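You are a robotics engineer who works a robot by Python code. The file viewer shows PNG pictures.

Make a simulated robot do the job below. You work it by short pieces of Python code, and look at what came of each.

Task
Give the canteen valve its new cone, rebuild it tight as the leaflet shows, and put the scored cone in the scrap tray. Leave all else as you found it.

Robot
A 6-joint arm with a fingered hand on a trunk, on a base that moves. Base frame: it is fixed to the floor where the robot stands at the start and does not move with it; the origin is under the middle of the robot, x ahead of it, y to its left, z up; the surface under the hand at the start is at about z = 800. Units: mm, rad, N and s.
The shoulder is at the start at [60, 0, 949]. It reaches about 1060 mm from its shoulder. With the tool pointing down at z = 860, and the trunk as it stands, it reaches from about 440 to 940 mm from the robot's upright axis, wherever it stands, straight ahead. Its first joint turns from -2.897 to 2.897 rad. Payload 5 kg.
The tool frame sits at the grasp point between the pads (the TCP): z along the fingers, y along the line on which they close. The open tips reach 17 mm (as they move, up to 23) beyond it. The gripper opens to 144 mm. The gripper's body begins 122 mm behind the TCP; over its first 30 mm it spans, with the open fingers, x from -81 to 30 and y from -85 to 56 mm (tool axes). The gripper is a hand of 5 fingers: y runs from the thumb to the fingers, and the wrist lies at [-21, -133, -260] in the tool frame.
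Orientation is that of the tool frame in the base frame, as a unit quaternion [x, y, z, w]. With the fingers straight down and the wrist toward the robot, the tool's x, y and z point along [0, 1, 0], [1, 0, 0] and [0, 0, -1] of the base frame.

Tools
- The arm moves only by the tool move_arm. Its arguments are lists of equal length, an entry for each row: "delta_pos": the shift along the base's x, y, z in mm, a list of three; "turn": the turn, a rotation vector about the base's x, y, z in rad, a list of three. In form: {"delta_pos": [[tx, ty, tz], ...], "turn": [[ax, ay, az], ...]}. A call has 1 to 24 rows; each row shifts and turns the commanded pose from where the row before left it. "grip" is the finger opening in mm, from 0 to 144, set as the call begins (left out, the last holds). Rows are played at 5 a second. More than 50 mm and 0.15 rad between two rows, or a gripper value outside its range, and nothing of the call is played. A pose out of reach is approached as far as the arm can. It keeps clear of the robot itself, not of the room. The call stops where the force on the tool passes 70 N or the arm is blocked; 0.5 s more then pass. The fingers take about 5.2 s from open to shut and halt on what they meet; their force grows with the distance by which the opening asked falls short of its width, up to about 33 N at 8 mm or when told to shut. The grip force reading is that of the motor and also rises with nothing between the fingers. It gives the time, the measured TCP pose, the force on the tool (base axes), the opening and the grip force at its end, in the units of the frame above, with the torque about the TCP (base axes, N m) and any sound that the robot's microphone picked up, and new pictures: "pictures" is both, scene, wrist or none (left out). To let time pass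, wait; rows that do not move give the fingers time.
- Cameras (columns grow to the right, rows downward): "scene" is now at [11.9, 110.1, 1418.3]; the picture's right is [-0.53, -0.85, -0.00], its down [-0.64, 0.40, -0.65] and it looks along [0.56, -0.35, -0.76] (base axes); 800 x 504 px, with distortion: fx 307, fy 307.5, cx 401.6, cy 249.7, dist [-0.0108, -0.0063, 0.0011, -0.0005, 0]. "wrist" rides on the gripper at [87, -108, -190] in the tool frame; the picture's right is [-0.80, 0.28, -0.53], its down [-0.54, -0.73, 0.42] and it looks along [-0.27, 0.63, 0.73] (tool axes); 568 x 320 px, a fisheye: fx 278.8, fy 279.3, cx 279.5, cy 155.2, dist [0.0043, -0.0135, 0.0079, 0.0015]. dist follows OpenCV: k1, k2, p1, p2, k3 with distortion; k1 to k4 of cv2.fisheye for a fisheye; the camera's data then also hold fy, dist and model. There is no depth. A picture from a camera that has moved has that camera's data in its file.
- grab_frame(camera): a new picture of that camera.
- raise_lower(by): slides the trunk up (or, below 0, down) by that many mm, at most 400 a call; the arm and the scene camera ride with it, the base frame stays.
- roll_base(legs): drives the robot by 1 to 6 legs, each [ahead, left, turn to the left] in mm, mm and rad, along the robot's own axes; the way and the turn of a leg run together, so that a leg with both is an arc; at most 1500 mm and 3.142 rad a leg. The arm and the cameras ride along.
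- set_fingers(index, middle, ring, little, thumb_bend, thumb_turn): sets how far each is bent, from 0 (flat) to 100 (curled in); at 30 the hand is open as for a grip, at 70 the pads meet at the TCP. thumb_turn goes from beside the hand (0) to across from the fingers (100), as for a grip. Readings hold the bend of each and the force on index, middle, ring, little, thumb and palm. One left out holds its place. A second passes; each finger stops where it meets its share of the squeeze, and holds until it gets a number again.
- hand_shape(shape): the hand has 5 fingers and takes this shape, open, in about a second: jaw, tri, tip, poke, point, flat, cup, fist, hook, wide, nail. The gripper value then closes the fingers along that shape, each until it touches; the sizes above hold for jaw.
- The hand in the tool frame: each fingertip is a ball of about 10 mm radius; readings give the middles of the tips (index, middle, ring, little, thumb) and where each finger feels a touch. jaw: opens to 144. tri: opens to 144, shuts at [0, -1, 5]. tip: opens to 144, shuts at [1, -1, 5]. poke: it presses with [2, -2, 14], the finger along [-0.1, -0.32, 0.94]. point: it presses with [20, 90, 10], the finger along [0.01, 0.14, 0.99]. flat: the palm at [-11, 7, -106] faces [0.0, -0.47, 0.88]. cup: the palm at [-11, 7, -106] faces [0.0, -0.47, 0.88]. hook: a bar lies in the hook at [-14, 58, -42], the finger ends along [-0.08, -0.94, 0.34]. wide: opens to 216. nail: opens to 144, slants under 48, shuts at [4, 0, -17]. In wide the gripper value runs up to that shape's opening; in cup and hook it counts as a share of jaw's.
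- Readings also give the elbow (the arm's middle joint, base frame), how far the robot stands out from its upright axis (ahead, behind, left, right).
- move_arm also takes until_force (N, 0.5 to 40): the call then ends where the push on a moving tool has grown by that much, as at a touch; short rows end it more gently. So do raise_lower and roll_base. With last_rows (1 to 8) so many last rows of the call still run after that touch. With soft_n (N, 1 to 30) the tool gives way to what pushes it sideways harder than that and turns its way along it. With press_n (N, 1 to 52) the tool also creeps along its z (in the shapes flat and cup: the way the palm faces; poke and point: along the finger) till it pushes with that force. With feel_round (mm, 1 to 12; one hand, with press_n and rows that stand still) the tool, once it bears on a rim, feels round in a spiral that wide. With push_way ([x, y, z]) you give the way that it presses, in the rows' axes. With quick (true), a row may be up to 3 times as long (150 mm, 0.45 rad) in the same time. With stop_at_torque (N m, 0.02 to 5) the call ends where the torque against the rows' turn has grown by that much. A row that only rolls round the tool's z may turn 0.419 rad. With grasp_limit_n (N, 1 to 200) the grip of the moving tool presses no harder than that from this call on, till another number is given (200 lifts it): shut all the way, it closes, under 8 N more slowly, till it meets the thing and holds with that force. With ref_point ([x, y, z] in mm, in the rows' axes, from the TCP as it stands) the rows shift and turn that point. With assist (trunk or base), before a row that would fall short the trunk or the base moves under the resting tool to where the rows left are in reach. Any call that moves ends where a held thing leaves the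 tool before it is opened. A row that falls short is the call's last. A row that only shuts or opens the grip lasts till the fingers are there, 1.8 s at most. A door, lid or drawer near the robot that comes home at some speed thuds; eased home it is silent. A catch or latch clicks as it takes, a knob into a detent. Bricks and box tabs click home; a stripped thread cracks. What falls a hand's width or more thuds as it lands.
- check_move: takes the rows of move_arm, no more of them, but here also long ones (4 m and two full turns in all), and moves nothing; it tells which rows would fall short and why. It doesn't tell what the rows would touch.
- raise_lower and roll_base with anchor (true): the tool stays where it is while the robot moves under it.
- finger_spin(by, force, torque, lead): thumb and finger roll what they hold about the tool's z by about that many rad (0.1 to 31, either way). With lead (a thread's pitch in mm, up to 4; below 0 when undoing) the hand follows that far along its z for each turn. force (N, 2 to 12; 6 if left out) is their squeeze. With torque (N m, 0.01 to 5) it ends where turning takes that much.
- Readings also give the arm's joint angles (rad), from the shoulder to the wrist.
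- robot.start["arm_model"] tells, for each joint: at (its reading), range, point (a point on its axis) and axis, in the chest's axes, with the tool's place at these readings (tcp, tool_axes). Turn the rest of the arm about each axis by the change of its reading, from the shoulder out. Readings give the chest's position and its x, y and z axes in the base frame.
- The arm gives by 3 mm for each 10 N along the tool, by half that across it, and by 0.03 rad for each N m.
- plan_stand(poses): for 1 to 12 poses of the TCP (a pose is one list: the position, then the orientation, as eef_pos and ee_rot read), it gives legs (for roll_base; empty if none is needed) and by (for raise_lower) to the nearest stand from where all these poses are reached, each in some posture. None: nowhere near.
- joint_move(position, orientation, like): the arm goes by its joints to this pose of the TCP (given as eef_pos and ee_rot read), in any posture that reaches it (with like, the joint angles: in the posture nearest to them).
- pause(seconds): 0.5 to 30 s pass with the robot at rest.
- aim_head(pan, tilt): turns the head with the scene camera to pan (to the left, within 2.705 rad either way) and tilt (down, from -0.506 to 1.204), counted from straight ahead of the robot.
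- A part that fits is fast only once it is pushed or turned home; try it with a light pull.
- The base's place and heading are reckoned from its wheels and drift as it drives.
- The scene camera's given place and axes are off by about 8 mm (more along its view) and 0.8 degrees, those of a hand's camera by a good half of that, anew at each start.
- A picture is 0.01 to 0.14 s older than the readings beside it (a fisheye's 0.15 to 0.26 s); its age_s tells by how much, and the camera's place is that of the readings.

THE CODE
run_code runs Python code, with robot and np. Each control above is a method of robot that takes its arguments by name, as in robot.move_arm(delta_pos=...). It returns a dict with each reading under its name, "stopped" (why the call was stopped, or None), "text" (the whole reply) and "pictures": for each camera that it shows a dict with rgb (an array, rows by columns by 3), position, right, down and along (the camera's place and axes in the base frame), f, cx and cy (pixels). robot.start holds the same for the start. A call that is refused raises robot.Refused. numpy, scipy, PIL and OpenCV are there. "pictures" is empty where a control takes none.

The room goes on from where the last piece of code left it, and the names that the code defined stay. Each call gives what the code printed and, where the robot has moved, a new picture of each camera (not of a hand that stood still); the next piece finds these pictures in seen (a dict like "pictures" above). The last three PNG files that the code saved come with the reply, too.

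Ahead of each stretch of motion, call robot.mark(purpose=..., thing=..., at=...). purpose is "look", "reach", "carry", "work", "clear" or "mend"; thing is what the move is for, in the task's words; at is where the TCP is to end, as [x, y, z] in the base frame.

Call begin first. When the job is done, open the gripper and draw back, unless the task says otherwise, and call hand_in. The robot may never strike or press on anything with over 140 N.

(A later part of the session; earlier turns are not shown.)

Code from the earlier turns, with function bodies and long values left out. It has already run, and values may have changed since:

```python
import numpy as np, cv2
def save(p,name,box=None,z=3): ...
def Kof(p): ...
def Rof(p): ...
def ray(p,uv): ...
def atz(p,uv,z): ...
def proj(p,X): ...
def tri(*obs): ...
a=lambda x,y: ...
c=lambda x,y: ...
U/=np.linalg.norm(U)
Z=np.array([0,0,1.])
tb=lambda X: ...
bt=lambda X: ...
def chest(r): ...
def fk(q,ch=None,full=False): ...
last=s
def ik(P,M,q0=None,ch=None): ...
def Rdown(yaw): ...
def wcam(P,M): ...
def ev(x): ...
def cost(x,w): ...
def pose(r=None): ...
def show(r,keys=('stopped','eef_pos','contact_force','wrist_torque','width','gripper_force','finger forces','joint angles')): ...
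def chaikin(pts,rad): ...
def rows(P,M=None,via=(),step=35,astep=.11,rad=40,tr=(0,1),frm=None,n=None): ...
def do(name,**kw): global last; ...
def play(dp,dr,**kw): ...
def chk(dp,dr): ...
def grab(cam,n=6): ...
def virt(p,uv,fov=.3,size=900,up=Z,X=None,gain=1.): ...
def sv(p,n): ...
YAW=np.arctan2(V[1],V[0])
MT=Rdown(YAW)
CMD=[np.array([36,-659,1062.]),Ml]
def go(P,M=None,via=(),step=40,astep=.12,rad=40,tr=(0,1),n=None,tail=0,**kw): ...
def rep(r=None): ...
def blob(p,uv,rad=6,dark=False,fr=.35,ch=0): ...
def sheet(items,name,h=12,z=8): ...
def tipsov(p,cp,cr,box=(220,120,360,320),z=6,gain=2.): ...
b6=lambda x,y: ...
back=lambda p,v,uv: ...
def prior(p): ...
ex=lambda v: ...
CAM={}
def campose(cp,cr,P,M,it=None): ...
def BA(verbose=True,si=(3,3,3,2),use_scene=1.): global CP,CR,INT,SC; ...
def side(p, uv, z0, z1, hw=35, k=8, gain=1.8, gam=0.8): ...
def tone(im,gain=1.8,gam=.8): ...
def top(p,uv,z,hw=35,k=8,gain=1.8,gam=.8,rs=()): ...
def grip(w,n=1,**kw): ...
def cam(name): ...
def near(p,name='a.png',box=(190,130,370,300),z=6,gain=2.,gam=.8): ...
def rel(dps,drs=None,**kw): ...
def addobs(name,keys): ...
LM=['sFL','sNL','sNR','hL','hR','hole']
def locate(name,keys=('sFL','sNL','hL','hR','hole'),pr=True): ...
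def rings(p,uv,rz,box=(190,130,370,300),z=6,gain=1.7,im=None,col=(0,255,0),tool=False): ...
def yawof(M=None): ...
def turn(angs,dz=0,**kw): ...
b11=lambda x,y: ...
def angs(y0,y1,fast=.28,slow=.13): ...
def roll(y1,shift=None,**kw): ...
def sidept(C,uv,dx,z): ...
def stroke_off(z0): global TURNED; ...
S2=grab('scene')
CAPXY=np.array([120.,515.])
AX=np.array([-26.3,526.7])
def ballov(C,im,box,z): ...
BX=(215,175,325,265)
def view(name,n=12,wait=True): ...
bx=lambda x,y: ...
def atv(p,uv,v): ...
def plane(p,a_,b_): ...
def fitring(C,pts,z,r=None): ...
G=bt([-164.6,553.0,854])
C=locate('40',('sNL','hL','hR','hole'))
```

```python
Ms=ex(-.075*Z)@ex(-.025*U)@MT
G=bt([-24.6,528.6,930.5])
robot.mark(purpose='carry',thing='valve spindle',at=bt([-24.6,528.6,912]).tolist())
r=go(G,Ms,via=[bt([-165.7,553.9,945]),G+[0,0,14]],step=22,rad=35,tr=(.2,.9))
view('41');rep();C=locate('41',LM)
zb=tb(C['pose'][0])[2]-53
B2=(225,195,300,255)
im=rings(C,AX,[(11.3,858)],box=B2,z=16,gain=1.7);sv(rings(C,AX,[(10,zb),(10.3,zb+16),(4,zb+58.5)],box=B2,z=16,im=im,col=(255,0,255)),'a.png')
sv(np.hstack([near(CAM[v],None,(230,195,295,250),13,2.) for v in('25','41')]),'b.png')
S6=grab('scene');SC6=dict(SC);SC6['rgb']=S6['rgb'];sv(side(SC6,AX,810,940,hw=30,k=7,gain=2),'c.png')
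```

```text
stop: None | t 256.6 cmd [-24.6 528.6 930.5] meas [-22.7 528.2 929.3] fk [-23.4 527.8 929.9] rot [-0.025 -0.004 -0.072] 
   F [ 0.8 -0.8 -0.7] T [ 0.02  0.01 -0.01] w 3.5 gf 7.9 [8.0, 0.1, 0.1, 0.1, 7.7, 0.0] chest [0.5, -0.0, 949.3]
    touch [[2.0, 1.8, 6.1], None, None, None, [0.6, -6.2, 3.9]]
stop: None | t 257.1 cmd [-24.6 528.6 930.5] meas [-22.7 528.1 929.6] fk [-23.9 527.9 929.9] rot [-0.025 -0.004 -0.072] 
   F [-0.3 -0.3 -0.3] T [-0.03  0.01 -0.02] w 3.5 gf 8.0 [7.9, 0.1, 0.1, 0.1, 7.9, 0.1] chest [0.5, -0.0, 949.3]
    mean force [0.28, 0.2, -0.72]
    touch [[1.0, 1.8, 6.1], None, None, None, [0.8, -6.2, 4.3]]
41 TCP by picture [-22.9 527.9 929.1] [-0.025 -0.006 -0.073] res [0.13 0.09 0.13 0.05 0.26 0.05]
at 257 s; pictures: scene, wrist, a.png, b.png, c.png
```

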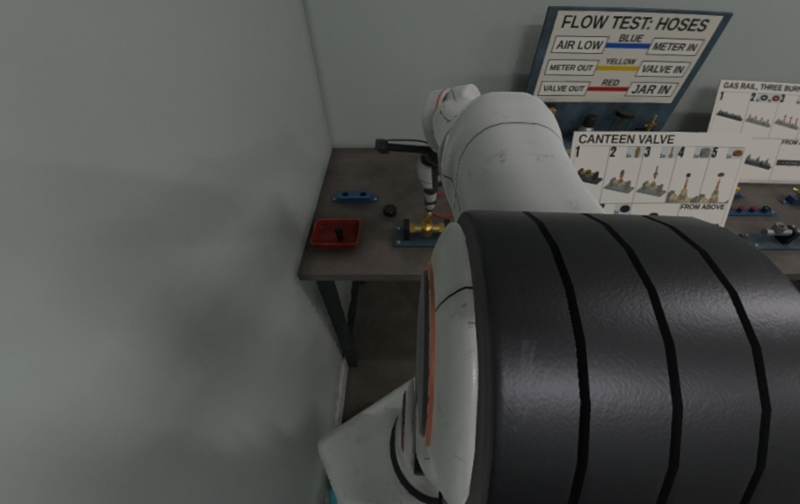

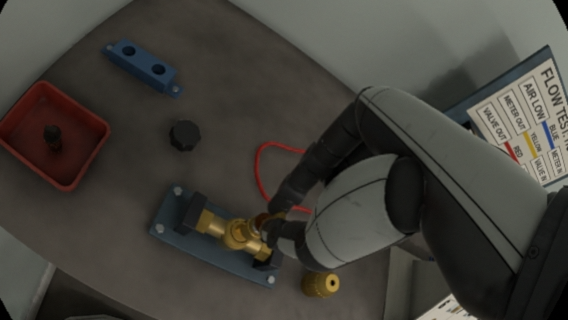

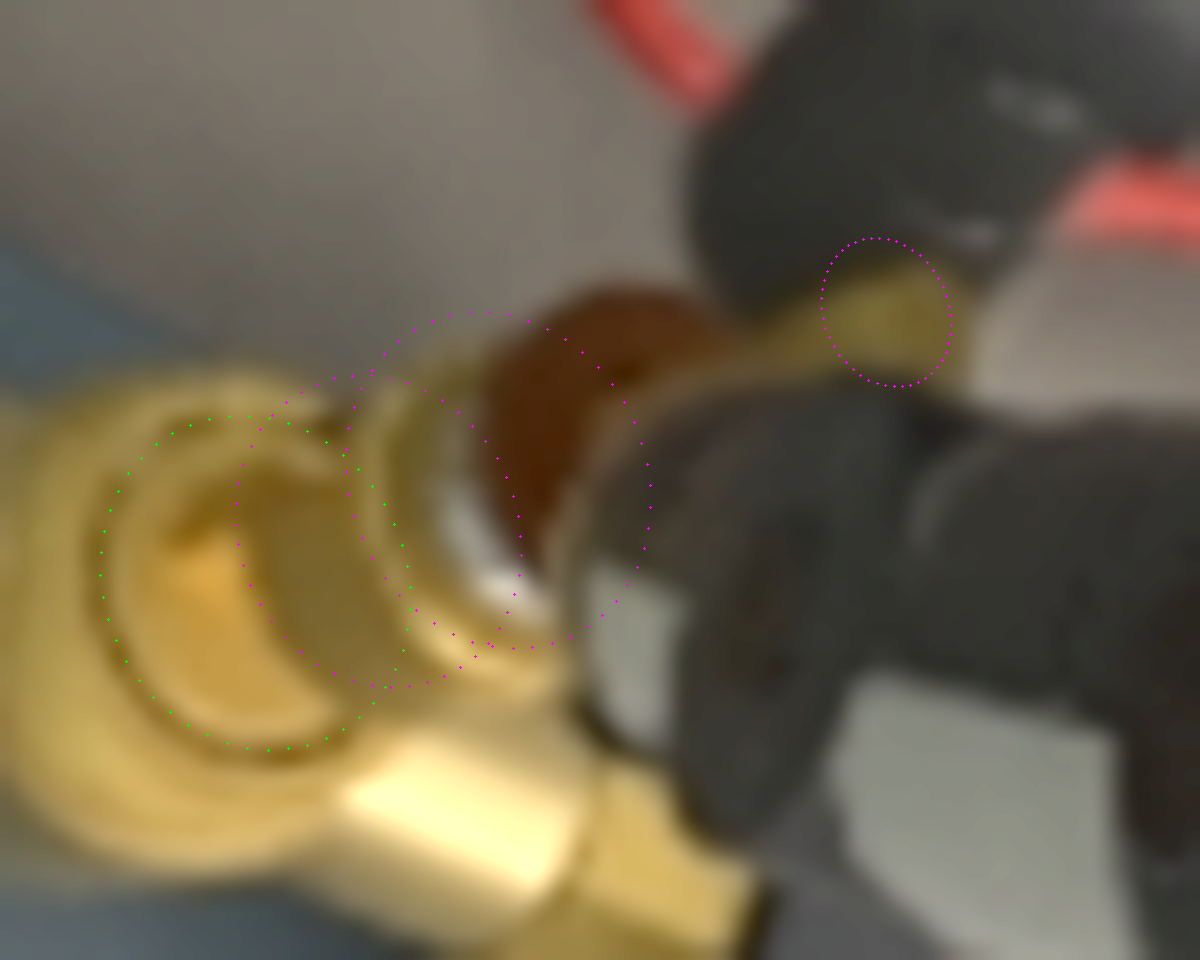

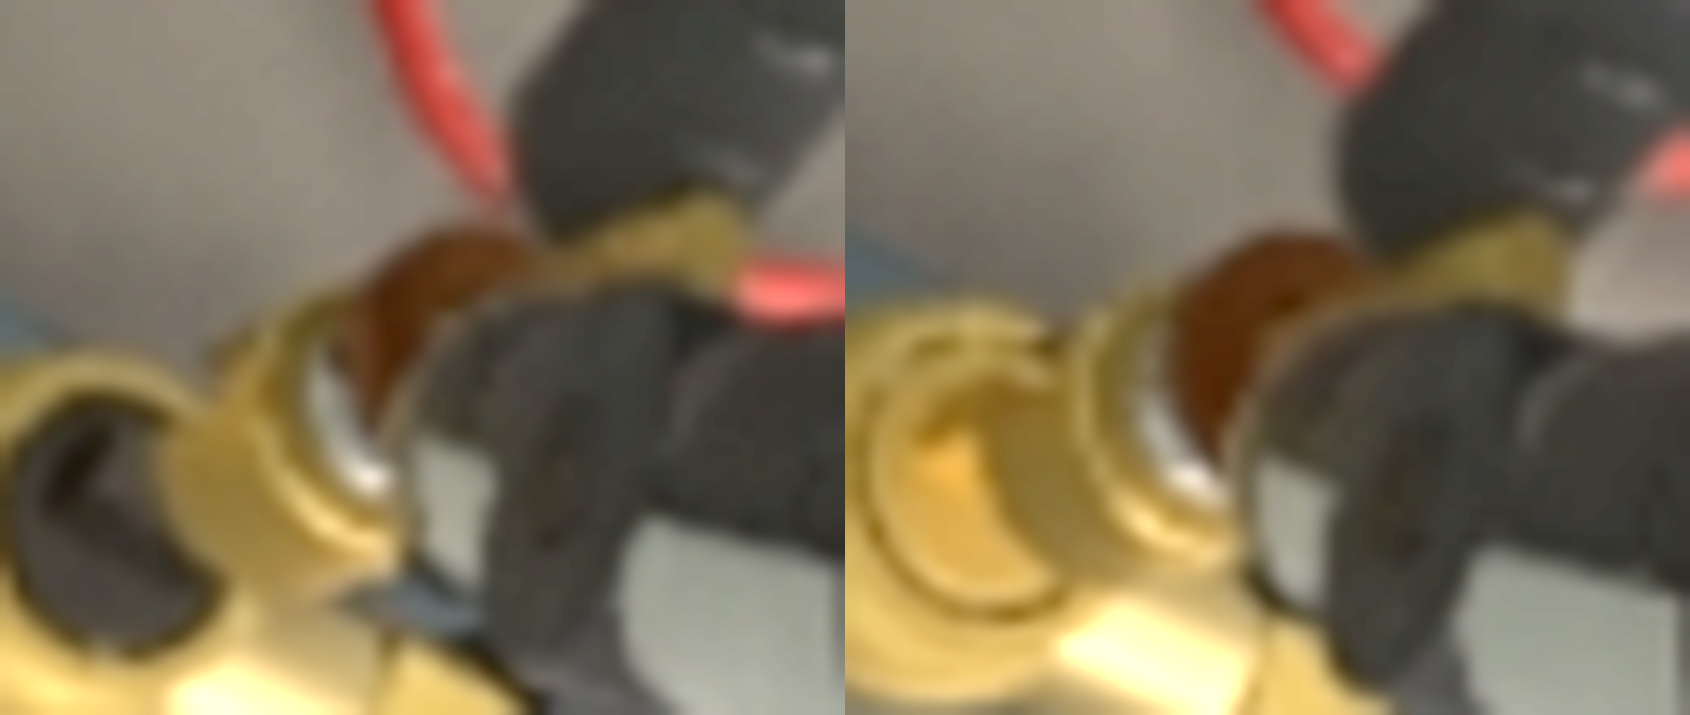

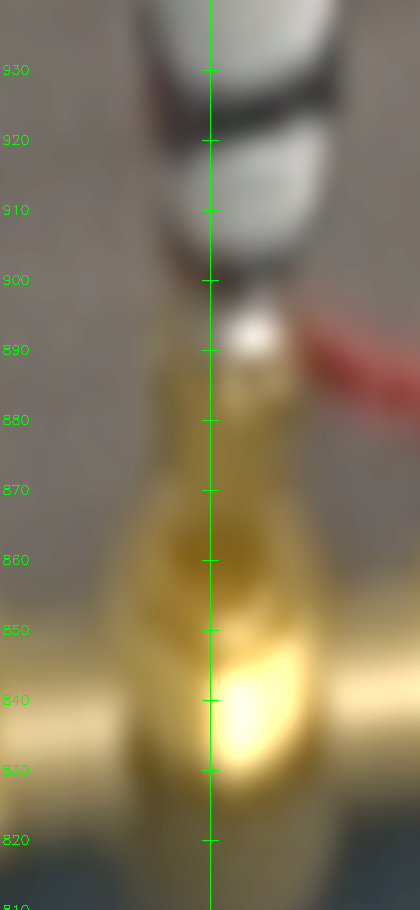

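```python
r=rel([[-1.,.5,-.8],[-.7,.4,-1.2]]+[[0,0,-1.5]]*14,until_force=3)
view('42');rep();C=locate('42',LM)
zb=tb(C['pose'][0])[2]-53
im=rings(C,AX,[(11.3,858)],box=B2,z=16,gain=1.7);sv(rings(C,AX,[(10,zb),(10.3,zb+16),(4,zb+58.5)],box=B2,z=16,im=im,col=(255,0,255)),'a.png')
```

```text
stop: stopped in row 16: the force on the tool changed by as much as was asked; the commanded pose now lies on the row's line, as far along as the tool got | t 260.8 cmd [-24.7 530.  911.9] meas [-24.7 530.  911.9] fk [-25.9 529.  912.1] rot [-0.025 -0.004 -0.072] 
   F [-0.4  0.2 -0.3] T [0.   0.   0.04] w 2.8 gf 8.3 [7.6, 0.0, 0.0, 0.1, 7.5, 0.0] chest [0.5, -0.0, 949.2]
    touch [[1.7, 1.9, 6.1], None, None, None, [0.7, -6.4, 4.0]]
    stopped in row 16 the force on the tool changed by as much as was asked; the commanded pose now lies on the row's line, as far along as the tool got
   tips [[2.2, 9.0, 6.1], [-11.7, -3.2, -82.5], [0.5, -15.2, 4.1]]
stop: None | t 261.3 cmd [-24.7 530.  911.9] meas [-24.7 530.  911.9] fk [-25.9 529.2 912.2] rot [-0.025 -0.004 -0.072] 
   F [ 0.6  0.6 -0.2] T [0.01 0.02 0.02] w 2.8 gf 8.3 [7.6, 0.0, 0.0, 0.0, 7.5, 0.0] chest [0.5, -0.0, 949.3]
    mean force [0.22, 0.05, -0.06]
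    touch [[2.7, 1.4, 5.6], None, None, None, [0.9, -6.0, 4.3]]
42 TCP by picture [-25.  529.2 911.1] [-0.025 -0.006 -0.072] res [0.21 0.1  0.08 0.15 0.06 0.11]
at 261 s; pictures: scene, wrist, a.png
```

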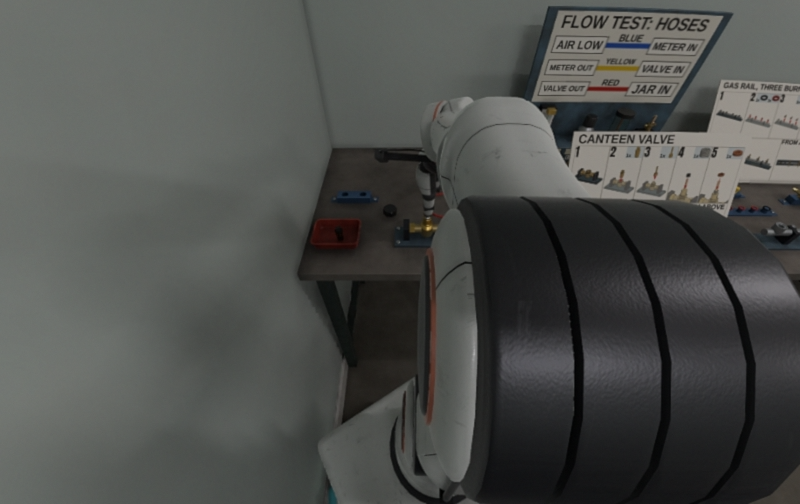

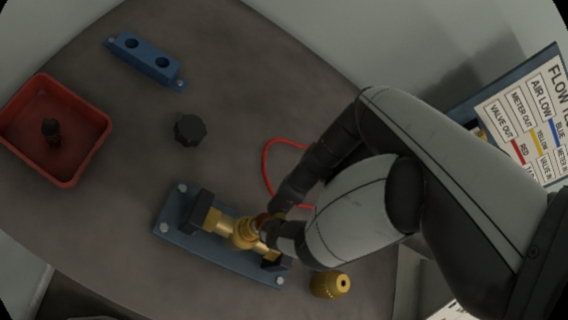

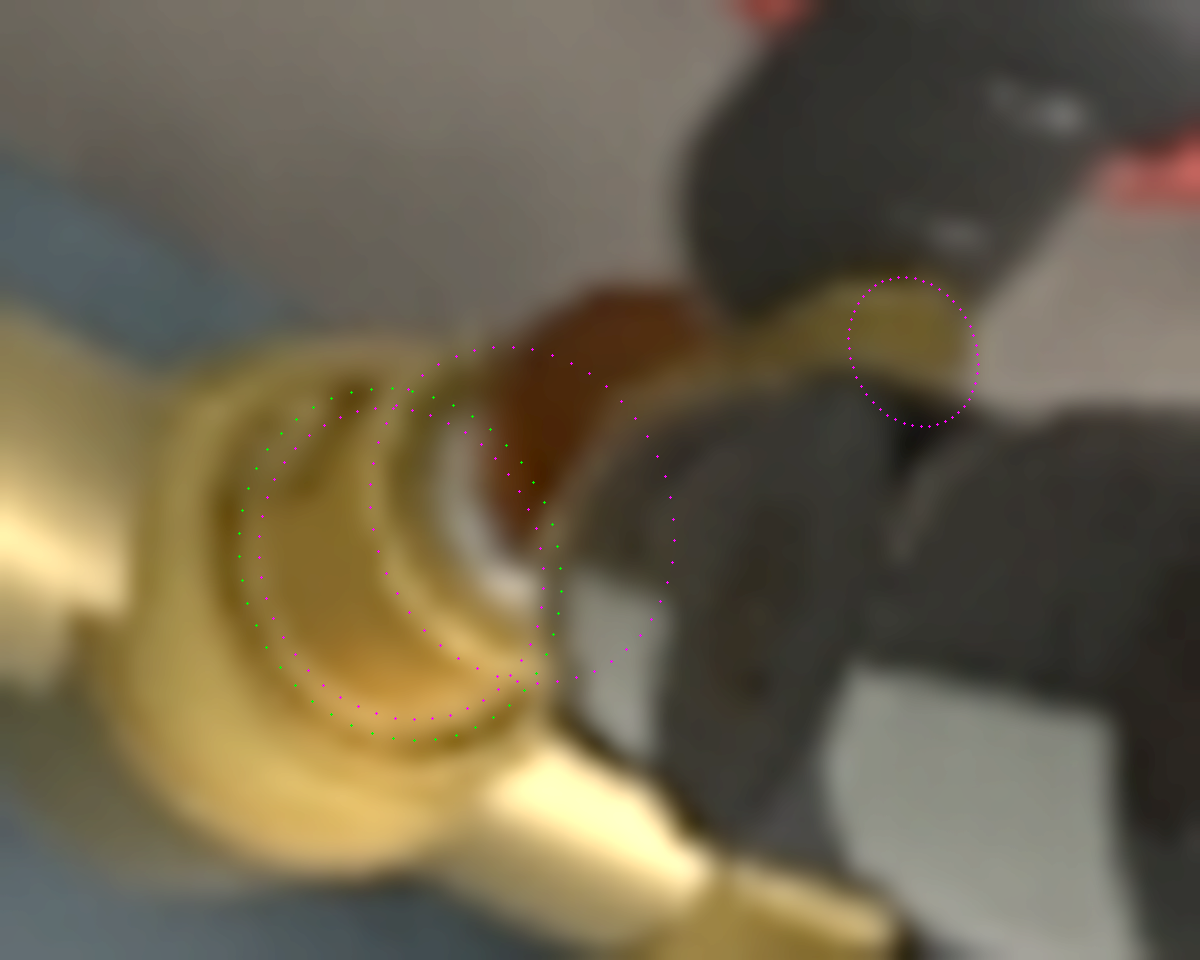

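```python
CMD[0]=bt([-26.3,529.5,912.3])
robot.mark(purpose='clear',thing='valve spindle',at=bt([20,529,915]).tolist())
r=grip(50)
view('43');C=locate('43',LM)
sv(np.hstack([side(CAM[v],AX,815,930,hw=20,k=9,gain=1.8) for v in('23','43')]),'a.png')
Mcap=Rdown(YAW+.5)
G=bt([*CAPXY,826.5])
robot.mark(purpose='reach',thing='valve cap',at=G.tolist())
r=go(G,Mcap,via=[bt([35,529.5,918]),bt([*CAPXY,900])],step=22,rad=28,tr=(.15,.75))
view('44');rep();print(last['fingertips']);C=locate('44',('sNL','sNR','sFR'))
sv(np.hstack([side(CAM[v],AX,815,930,hw=22,k=9,gain=1.8) for v in('22','44')]),'b.png')
sv(np.hstack([near(CAM[v],None,(230,165,330,275),8,2.) for v in('22','44')]),'c.png')
for v in('22','44'):
    C=CAM[v];X=atz(C,blob(C,c(884,630),8,True),846.5);print(v,tb(X),C['pose'][1].T@(X-C['pose'][0]))
```

```text
stop: None | t 263.0 cmd [-26.3 529.5 912.3] meas [-25.9 529.2 910.3] fk [-26.3 528.5 912.2] rot [-0.025 -0.004 -0.072] 
   F [0.3 0.2 0.1] T [-0.    0.02  0.  ] w 48.8 gf 0.0 [0.0, 0.0, 0.0, 0.0, 0.0, 0.0] chest [0.5, -0.0, 949.3]
    mean force [0.05, -0.08, 0.28]
   tips [[0.9, 34.7, 5.7], [-11.7, -5.2, -67.1], [0.4, -35.5, 5.3]]
43 TCP by picture [-25.3 528.2 910. ] [-0.024 -0.005 -0.074] res [0.26 0.35 1.03 0.28 0.19 0.18]
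stop: None | t 267.0 cmd [120.  515.  826.5] meas [120.9 514.6 823.4] fk [119.6 513.8 825.3] rot [-0.001 -0.002  0.501] 
   F [0.7 0.3 0. ] T [-0.06 -0.02  0.  ] w 48.7 gf 0.0 [0.1, 0.0, 0.0, 0.1, 0.0, 0.0] chest [0.4, -0.5, 949.3]
stop: None | t 267.5 cmd [120.  515.  826.5] meas [120.9 514.6 823.5] fk [119.6 513.8 825.3] rot [-0.001 -0.002  0.501] 
   F [-0.6 -0.  -0.2] T [-0.01 -0.04 -0.04] w 48.7 gf 0.1 [0.0, 0.1, 0.0, 0.0, 0.0, 0.0] chest [0.4, -0.5, 949.3]
    mean force [0.22, 0.25, 0.03]
[[0.9, 34.7, 5.7], [-12.9, -5.4, -66.6], [-34.8, -10.6, -78.8], [-50.9, -11.2, -87.5], [0.4, -35.5, 5.3]]
44 TCP by picture [121.  513.9 823.5] [-0.    -0.004  0.503] res [0.13 0.15 0.12]
22 [120.654 515.013 846.5  ] [ -0.317  -0.642 -20.961]
44 [120.731 514.899 846.5  ] [ -0.348   0.922 -22.994]
at 268 s; pictures: scene, wrist, a.png, b.png, c.png
```

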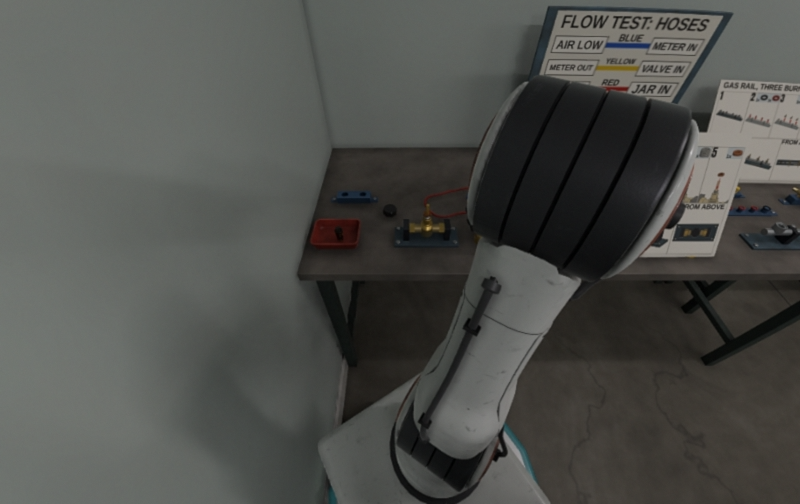

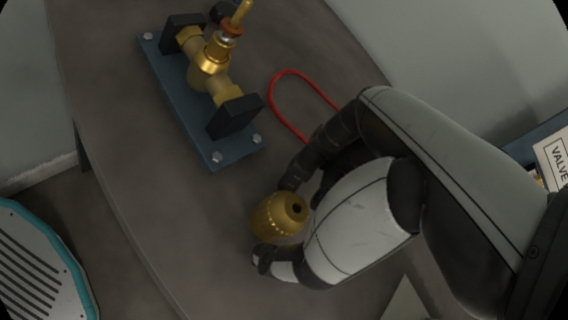

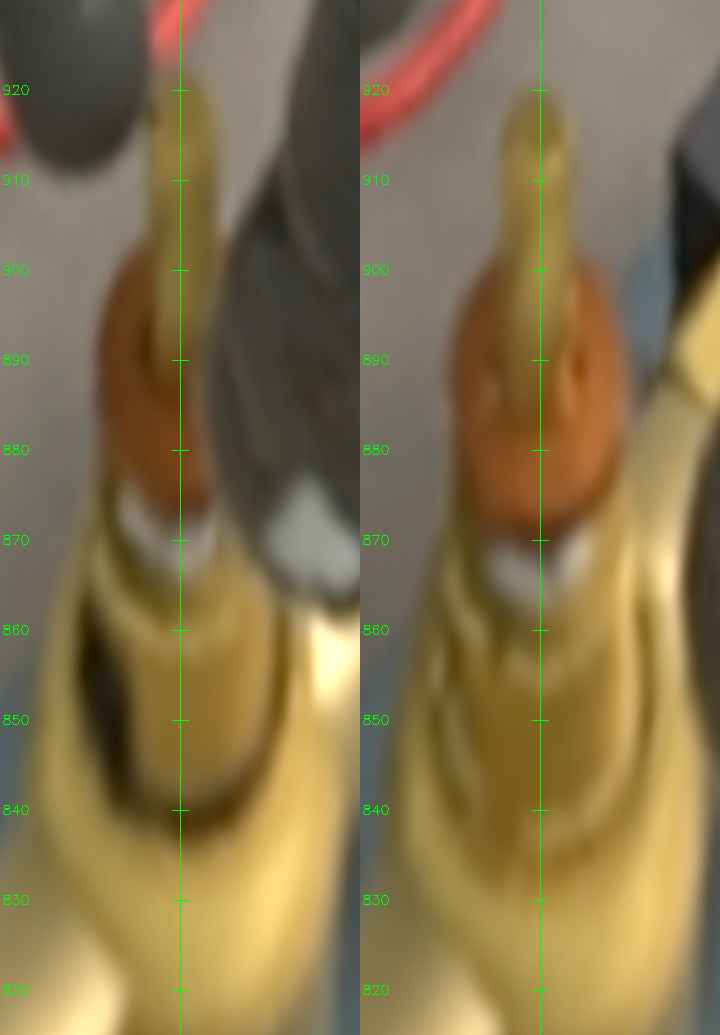

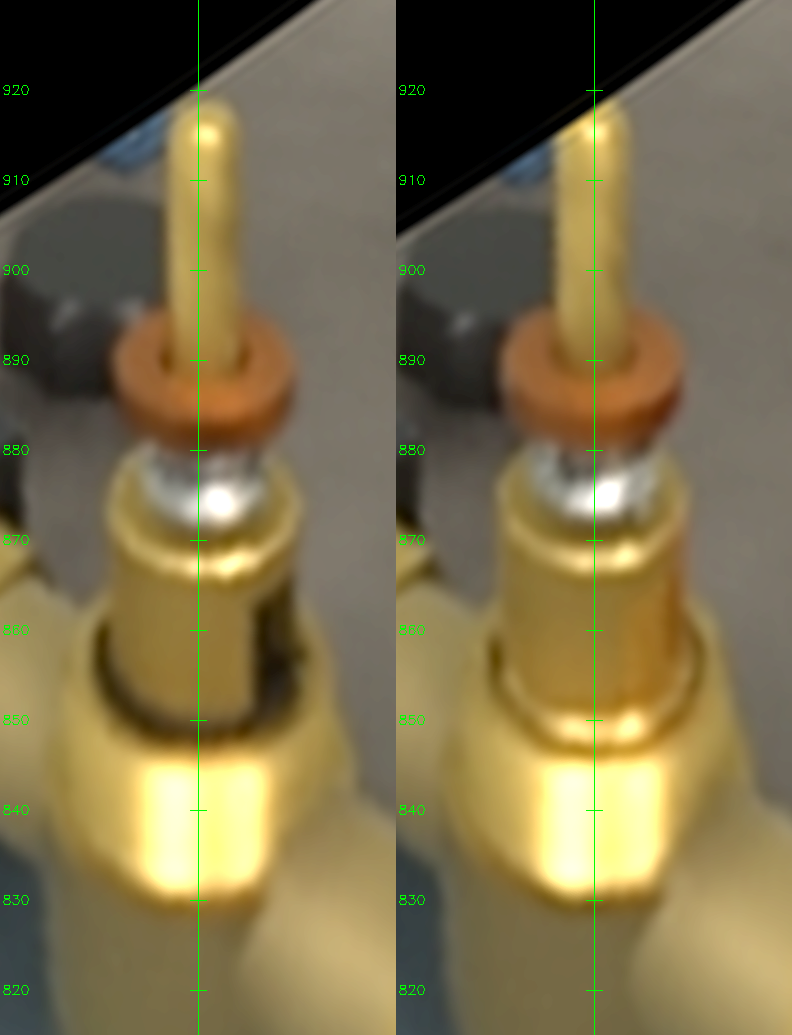

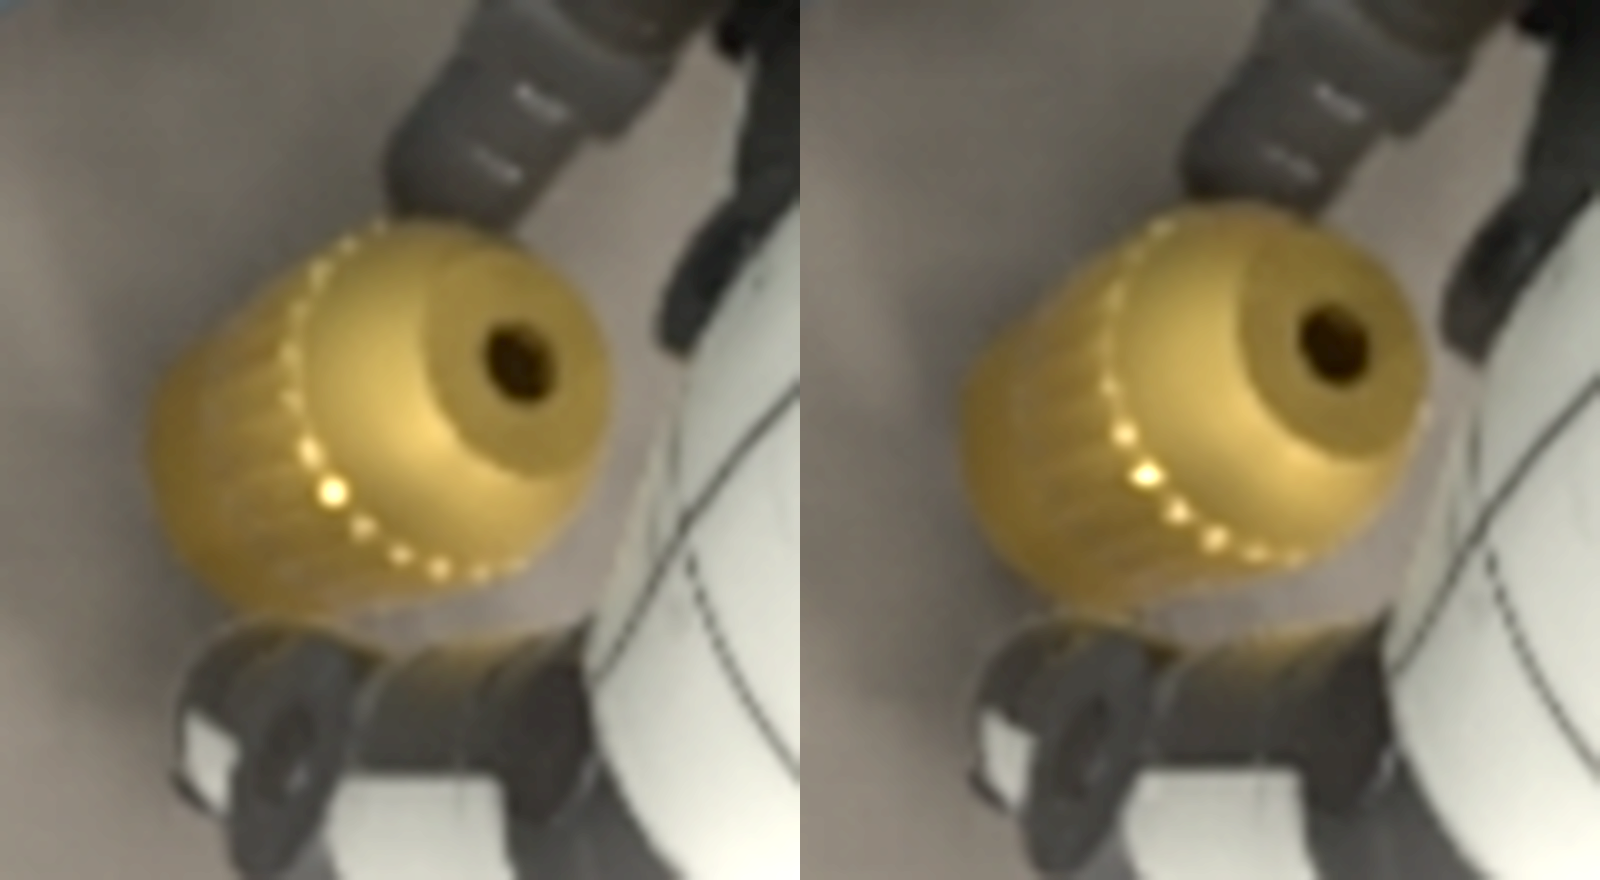

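```python
r=rel([[-.2,.6,1],[-.2,.6,1]])
r=grip(28,grasp_limit_n=10)
view('45');C=locate('45',('sNL','sNR','sFR'));X=atz(C,blob(C,c(884,630),8,True),846.5);print(tb(X),C['pose'][1].T@(X-C['pose'][0]));CAPDZ=846.5-C['pose'][0][2]
G=bt([-26.6,526.5,951])
robot.mark(purpose='carry',thing='valve cap',at=bt([-26.6,526.5,882]).tolist())
r=go(G,Rdown(YAW+1.85),via=[bt([*CAPXY,915]),bt([50,520,962]),G+[0,0,8]],step=26,astep=.13,rad=45,tr=(.15,.95))
view('46');rep();C=locate('46',('sNL','sNR','sFR'))
zt=C['pose'][0][2]+CAPDZ;X=atz(C,blob(C,c(884,630),8,True),zt);print('cap hole',tb(X),C['pose'][1].T@(X-C['pose'][0]))
sv(rings(C,AX,[(4.5,zt),(11.5,zt),(18.5,zt-14),(18.5,zt-46),(10,890)],box=BX,z=11),'a.png')
S7=grab('scene');SC7=dict(SC);SC7['rgb']=S7['rgb'];SC2=dict(SC);SC2['rgb']=S2['rgb']
sv(np.hstack([side(p,AX,810,1000,hw=30,k=6,gain=2) for p in(SC2,SC7)]),'b.png')
```

```text
stop: None | t 268.1 cmd [119.6 516.2 828.5] meas [120.1 516.3 825.5] fk [119.2 515.5 826.9] rot [-0.001 -0.002  0.501] 
   F [-0.5 -0.2  0.1] T [-0.   -0.01 -0.01] w 48.7 gf 0.1 [0.0, 0.1, 0.1, 0.0, 0.0, 0.0] chest [0.4, -0.5, 949.3]
   tips [[0.9, 34.7, 5.7], [-12.9, -5.4, -66.6], [0.4, -35.5, 5.3]]
stop: None | t 269.4 cmd [119.6 516.2 828.5] meas [119.8 516.  824.6] fk [118.5 515.2 826.4] rot [ 0.001 -0.003  0.501] 
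   F [0.2 0.2 1. ] T [-0.    0.02  0.  ] w 35.6 gf 10.0 [8.4, 0.1, 0.0, 0.0, 8.3, 0.1] chest [0.4, -0.5, 949.3]
    mean force [-0.1, 0.03, -0.03]
    touch [[-1.6, 17.9, 4.6], None, None, None, [1.6, -21.0, 3.8]]
   tips [[-0.1, 25.6, 4.4], [-11.7, -5.0, -74.4], [-0.3, -30.1, 3.9]]
45 TCP by picture [120.  515.8 824.6] [-0.001 -0.004  0.504] res [0.13 0.08 0.03]
[121.083 514.305 846.5  ] [ -0.325  -1.851 -21.944]
stop: None | t 274.0 cmd [-26.6 526.5 951. ] meas [-26.7 527.6 948.1] fk [-27.4 524.8 950.2] rot [0.004 0.003 1.852] 
   F [-0.3  0.4 -2.3] T [ 0.03  0.02 -0.02] w 35.7 gf 10.4 [8.3, 0.0, 0.0, 0.0, 8.3, 0.1] chest [0.9, -0.5, 949.3]
    touch [[-0.3, 17.8, 5.3], None, None, None, [1.6, -20.3, 3.7]]
stop: None | t 274.5 cmd [-26.6 526.5 951. ] meas [-26.6 527.5 948.2] fk [-26.9 525.  950.4] rot [0.006 0.002 1.852] 
   F [-0.2  0.3 -2.3] T [ 0.01 -0.03  0.  ] w 35.7 gf 10.0 [8.3, 0.1, 0.1, 0.0, 8.2, 0.1] chest [0.9, -0.5, 949.3]
    mean force [-0.06, 0.16, -2.22]
    touch [[0.3, 18.5, 4.8], None, None, None, [2.7, -20.2, 4.0]]
46 TCP by picture [-26.  526.3 948.7] [0.008 0.001 1.853] res [0.2  0.12 0.07]
cap hole [-24.053 526.974 970.664] [ -0.248  -1.975 -21.956]
at 274 s; pictures: scene, wrist, a.png, b.png
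```

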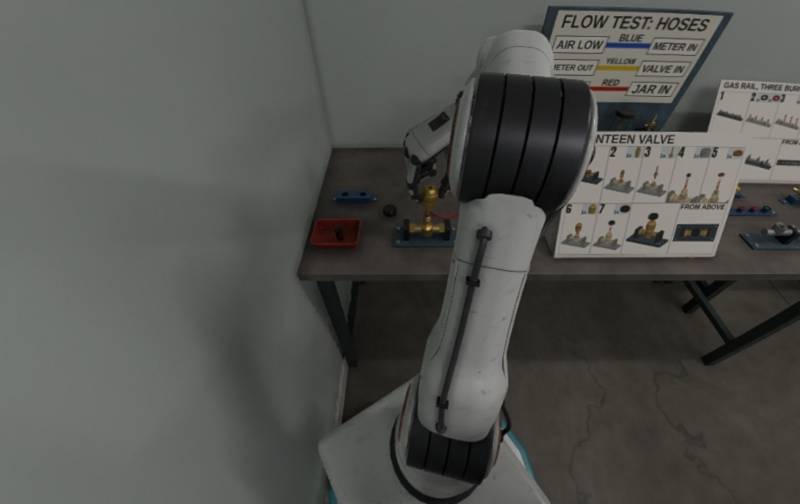

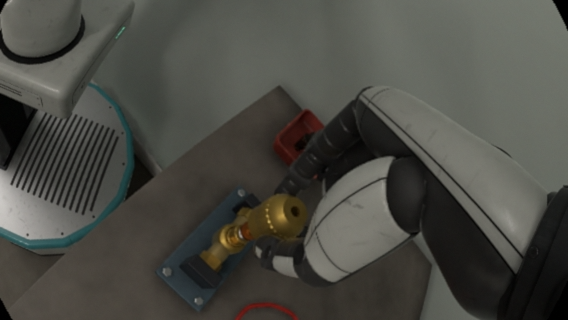

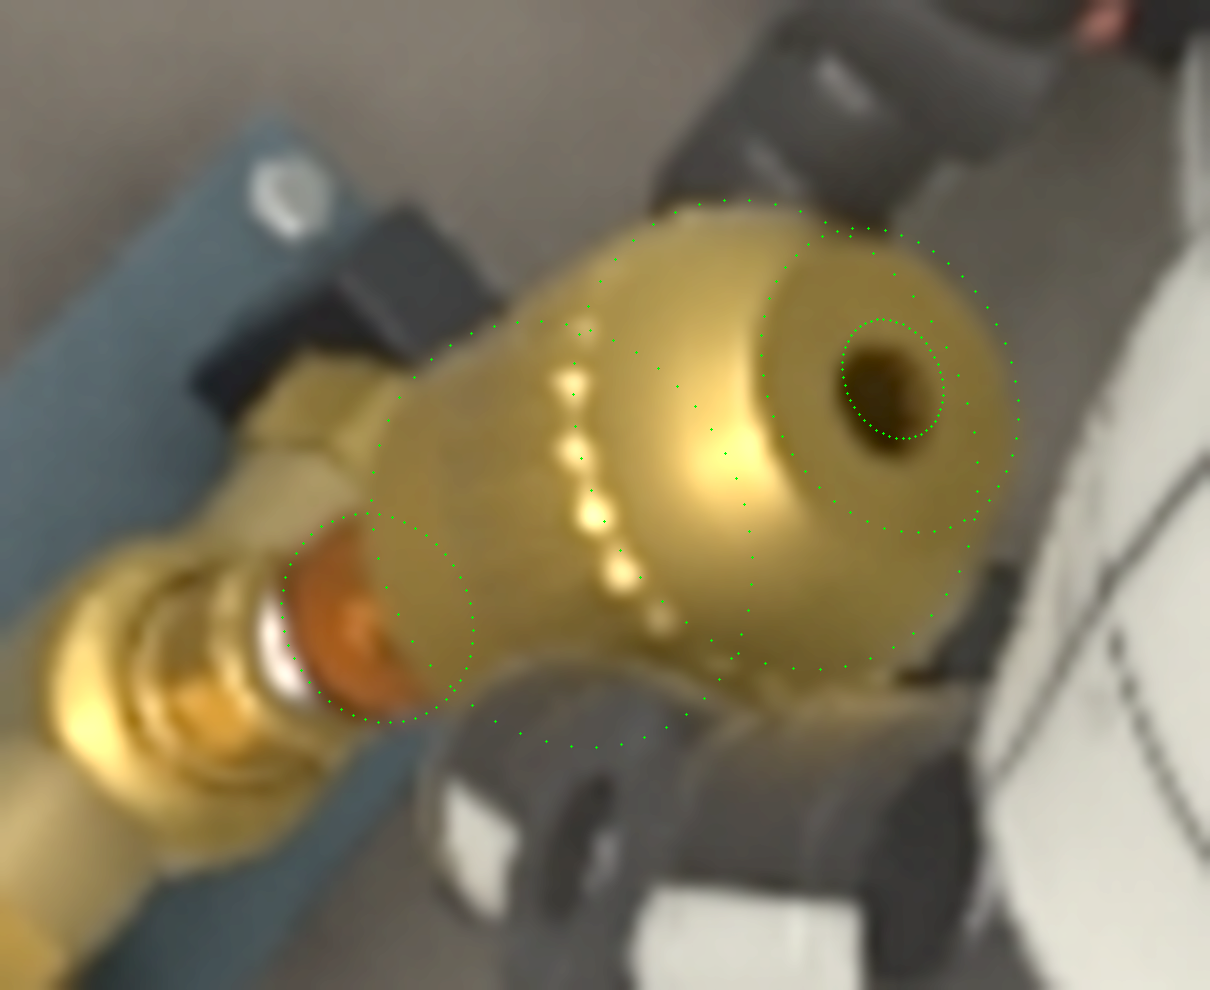

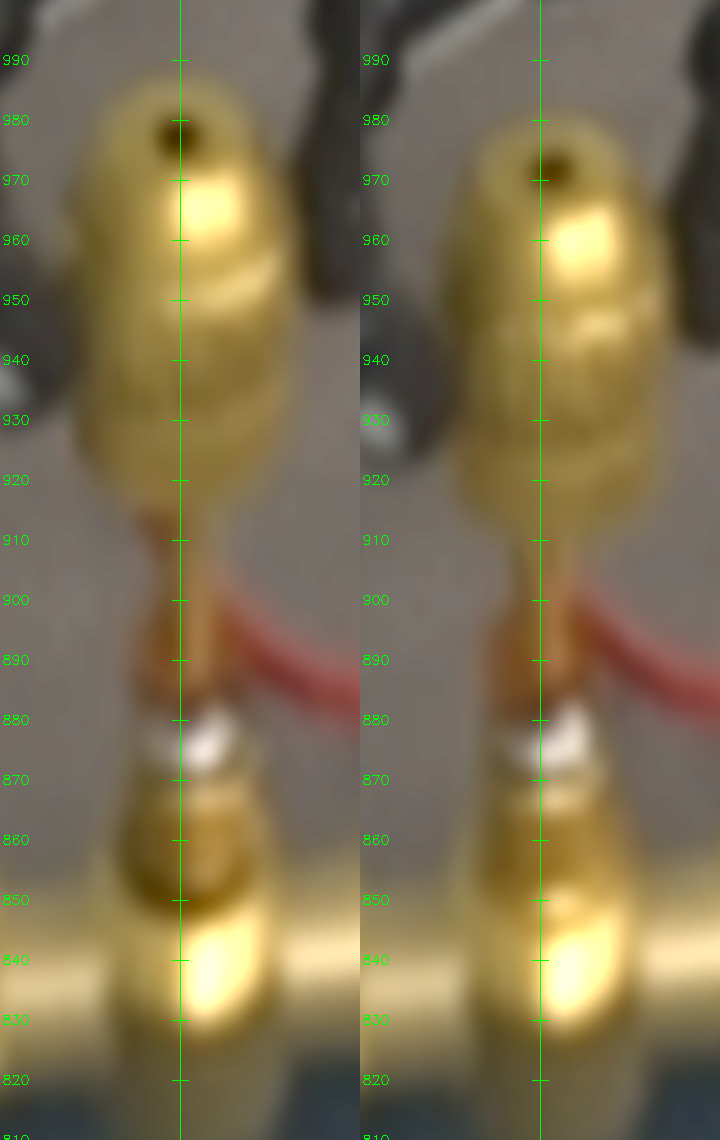

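```python
r=rel([[-1.2,-.2,-2],[-1.2,-.2,-3]]+[[0,0,-4.5]]*8,until_force=3)
view('47');rep();C=locate('47',('sNL','sNR','sFR'))
zt=C['pose'][0][2]+CAPDZ;X=atz(C,blob(C,c(884,630),8,True),zt);print('cap hole',tb(X),C['pose'][1].T@(X-C['pose'][0]))
sv(rings(C,AX,[(4.5,zt),(11.5,zt),(18.5,zt-14),(18.5,zt-46)],box=BX,z=11),'a.png')
S7=grab('scene');SC7['rgb']=S7['rgb']
sv(np.hstack([side(p,AX,810,1000,hw=30,k=6,gain=2) for p in(SC7,)]),'b.png')
```

```text
stop: None | t 277.0 cmd [-29.  526.1 910. ] meas [-27.4 527.  906.9] fk [-28.4 524.7 907.8] rot [0.006 0.002 1.852] 
   F [ 0.  -0.4 -2.1] T [ 0.03  0.02 -0.01] w 35.7 gf 10.1 [8.4, 0.0, 0.1, 0.0, 8.3, 0.0] chest [0.9, -0.5, 949.3]
    touch [[0.4, 17.7, 5.2], None, None, None, [1.9, -21.2, 4.3]]
   tips [[0.6, 24.0, 4.9], [-11.4, -3.3, -84.4], [-0.3, -30.1, 3.9]]
stop: None | t 277.5 cmd [-29.  526.1 910. ] meas [-27.5 526.9 906.9] fk [-28.4 524.7 907.8] rot [0.006 0.002 1.852] 
   F [ 0.3 -0.1 -2.1] T [-0.01  0.    0.  ] w 35.7 gf 10.1 [8.3, 0.1, 0.0, 0.0, 8.3, 0.0] chest [0.9, -0.5, 949.3]
    mean force [0.16, -0.27, -2.03]
    touch [[-0.1, 17.6, 5.2], None, None, None, [1.5, -21.2, 4.0]]
47 TCP by picture [-27.9 526.5 906.6] [0.007 0.001 1.853] res [0.06 0.09 0.19]
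cap hole [-26.08  527.324 928.556] [ -0.324  -1.89  -21.954]
at 277 s; pictures: scene, wrist, a.png, b.png
```

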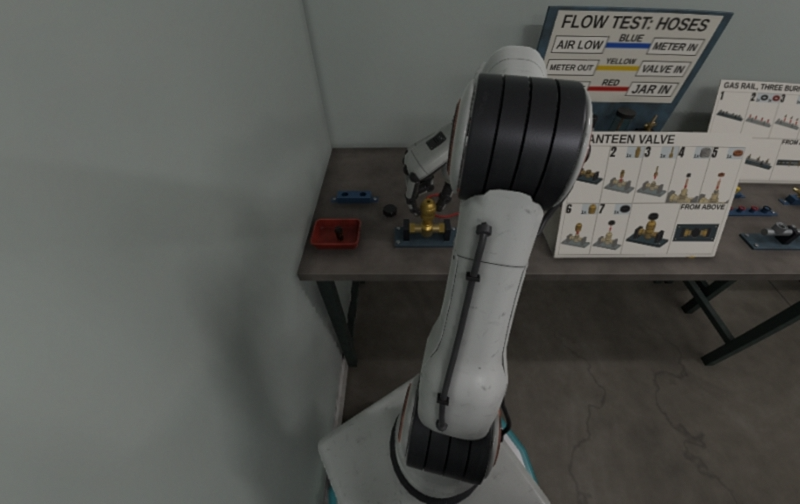

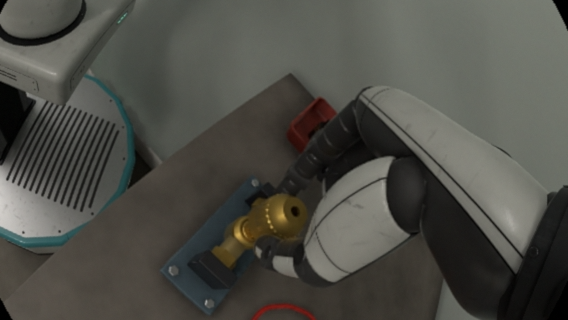

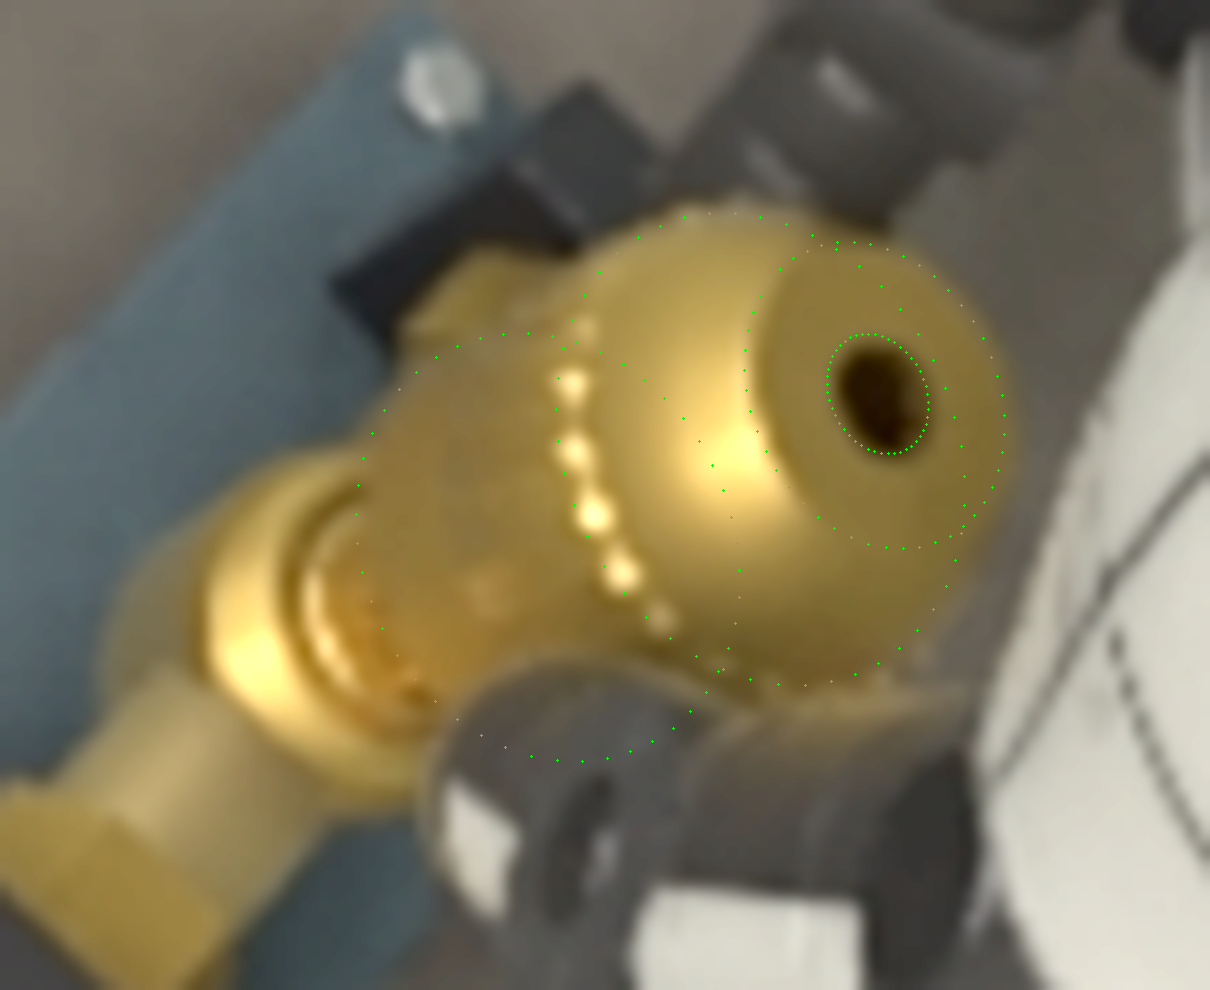

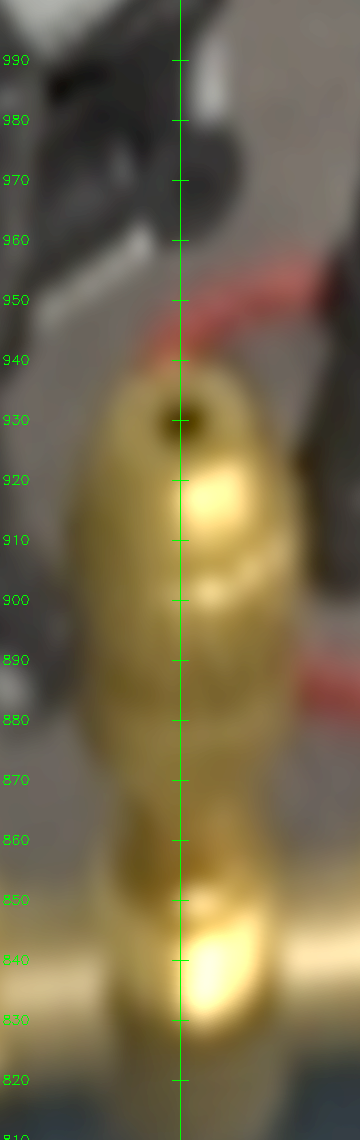

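```python
r=rel([[-.2,-.3,-1.5],[-.1,-.2,-1.5]]+[[0,0,-2]]*15,until_force=4.5)
view('48');rep();C=locate('48',('sNL','sNR','sFR'))
sv(np.hstack([side(CAM[v],AX,805,930,hw=21,k=8,gain=1.6) for v in('11','18','19','48')]),'a.png')
```

```text
stop: stopped in row 16: the force on the tool changed by as much as was asked; the commanded pose now lies on the row's line, as far along as the tool got | t 281.3 cmd [-27.6 525.7 881.7] meas [-27.6 525.7 881.7] fk [-29.1 524.3 881.8] rot [0.006 0.002 1.852] 
   F [1.9 0.7 0.2] T [-0.01  0.01  0.03] w 36.0 gf 9.9 [8.6, 0.1, 0.0, 0.0, 9.4, 0.0] chest [0.9, -0.5, 949.3]
    touch [[-0.4, 17.2, 4.8], None, None, None, [1.9, -21.1, 4.0]]
    stopped in row 16 the force on the tool changed by as much as was asked; the commanded pose now lies on the row's line, as far along as the tool got
   tips [[0.6, 24.0, 4.9], [-11.4, -3.3, -84.4], [1.1, -30.2, 4.6]]
stop: None | t 281.8 cmd [-27.6 525.7 881.7] meas [-27.8 525.7 881.8] fk [-29.7 524.5 881.6] rot [0.006 0.002 1.852] 
   F [2.1 0.6 0.8] T [-0.    0.02 -0.01] w 36.1 gf 10.1 [7.9, 0.1, 0.0, 0.0, 10.1, 0.0] chest [0.3, -1.4, 948.6]
    mean force [-0.61, -1.4, -0.11]
    touch [[-0.3, 17.1, 4.7], None, None, None, [2.9, -21.5, 3.6]]
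48 TCP by picture [-27.9 525.6 880.7] [0.006 0.001 1.854] res [0.1  0.1  0.22]
at 282 s; pictures: scene, wrist, a.png
```

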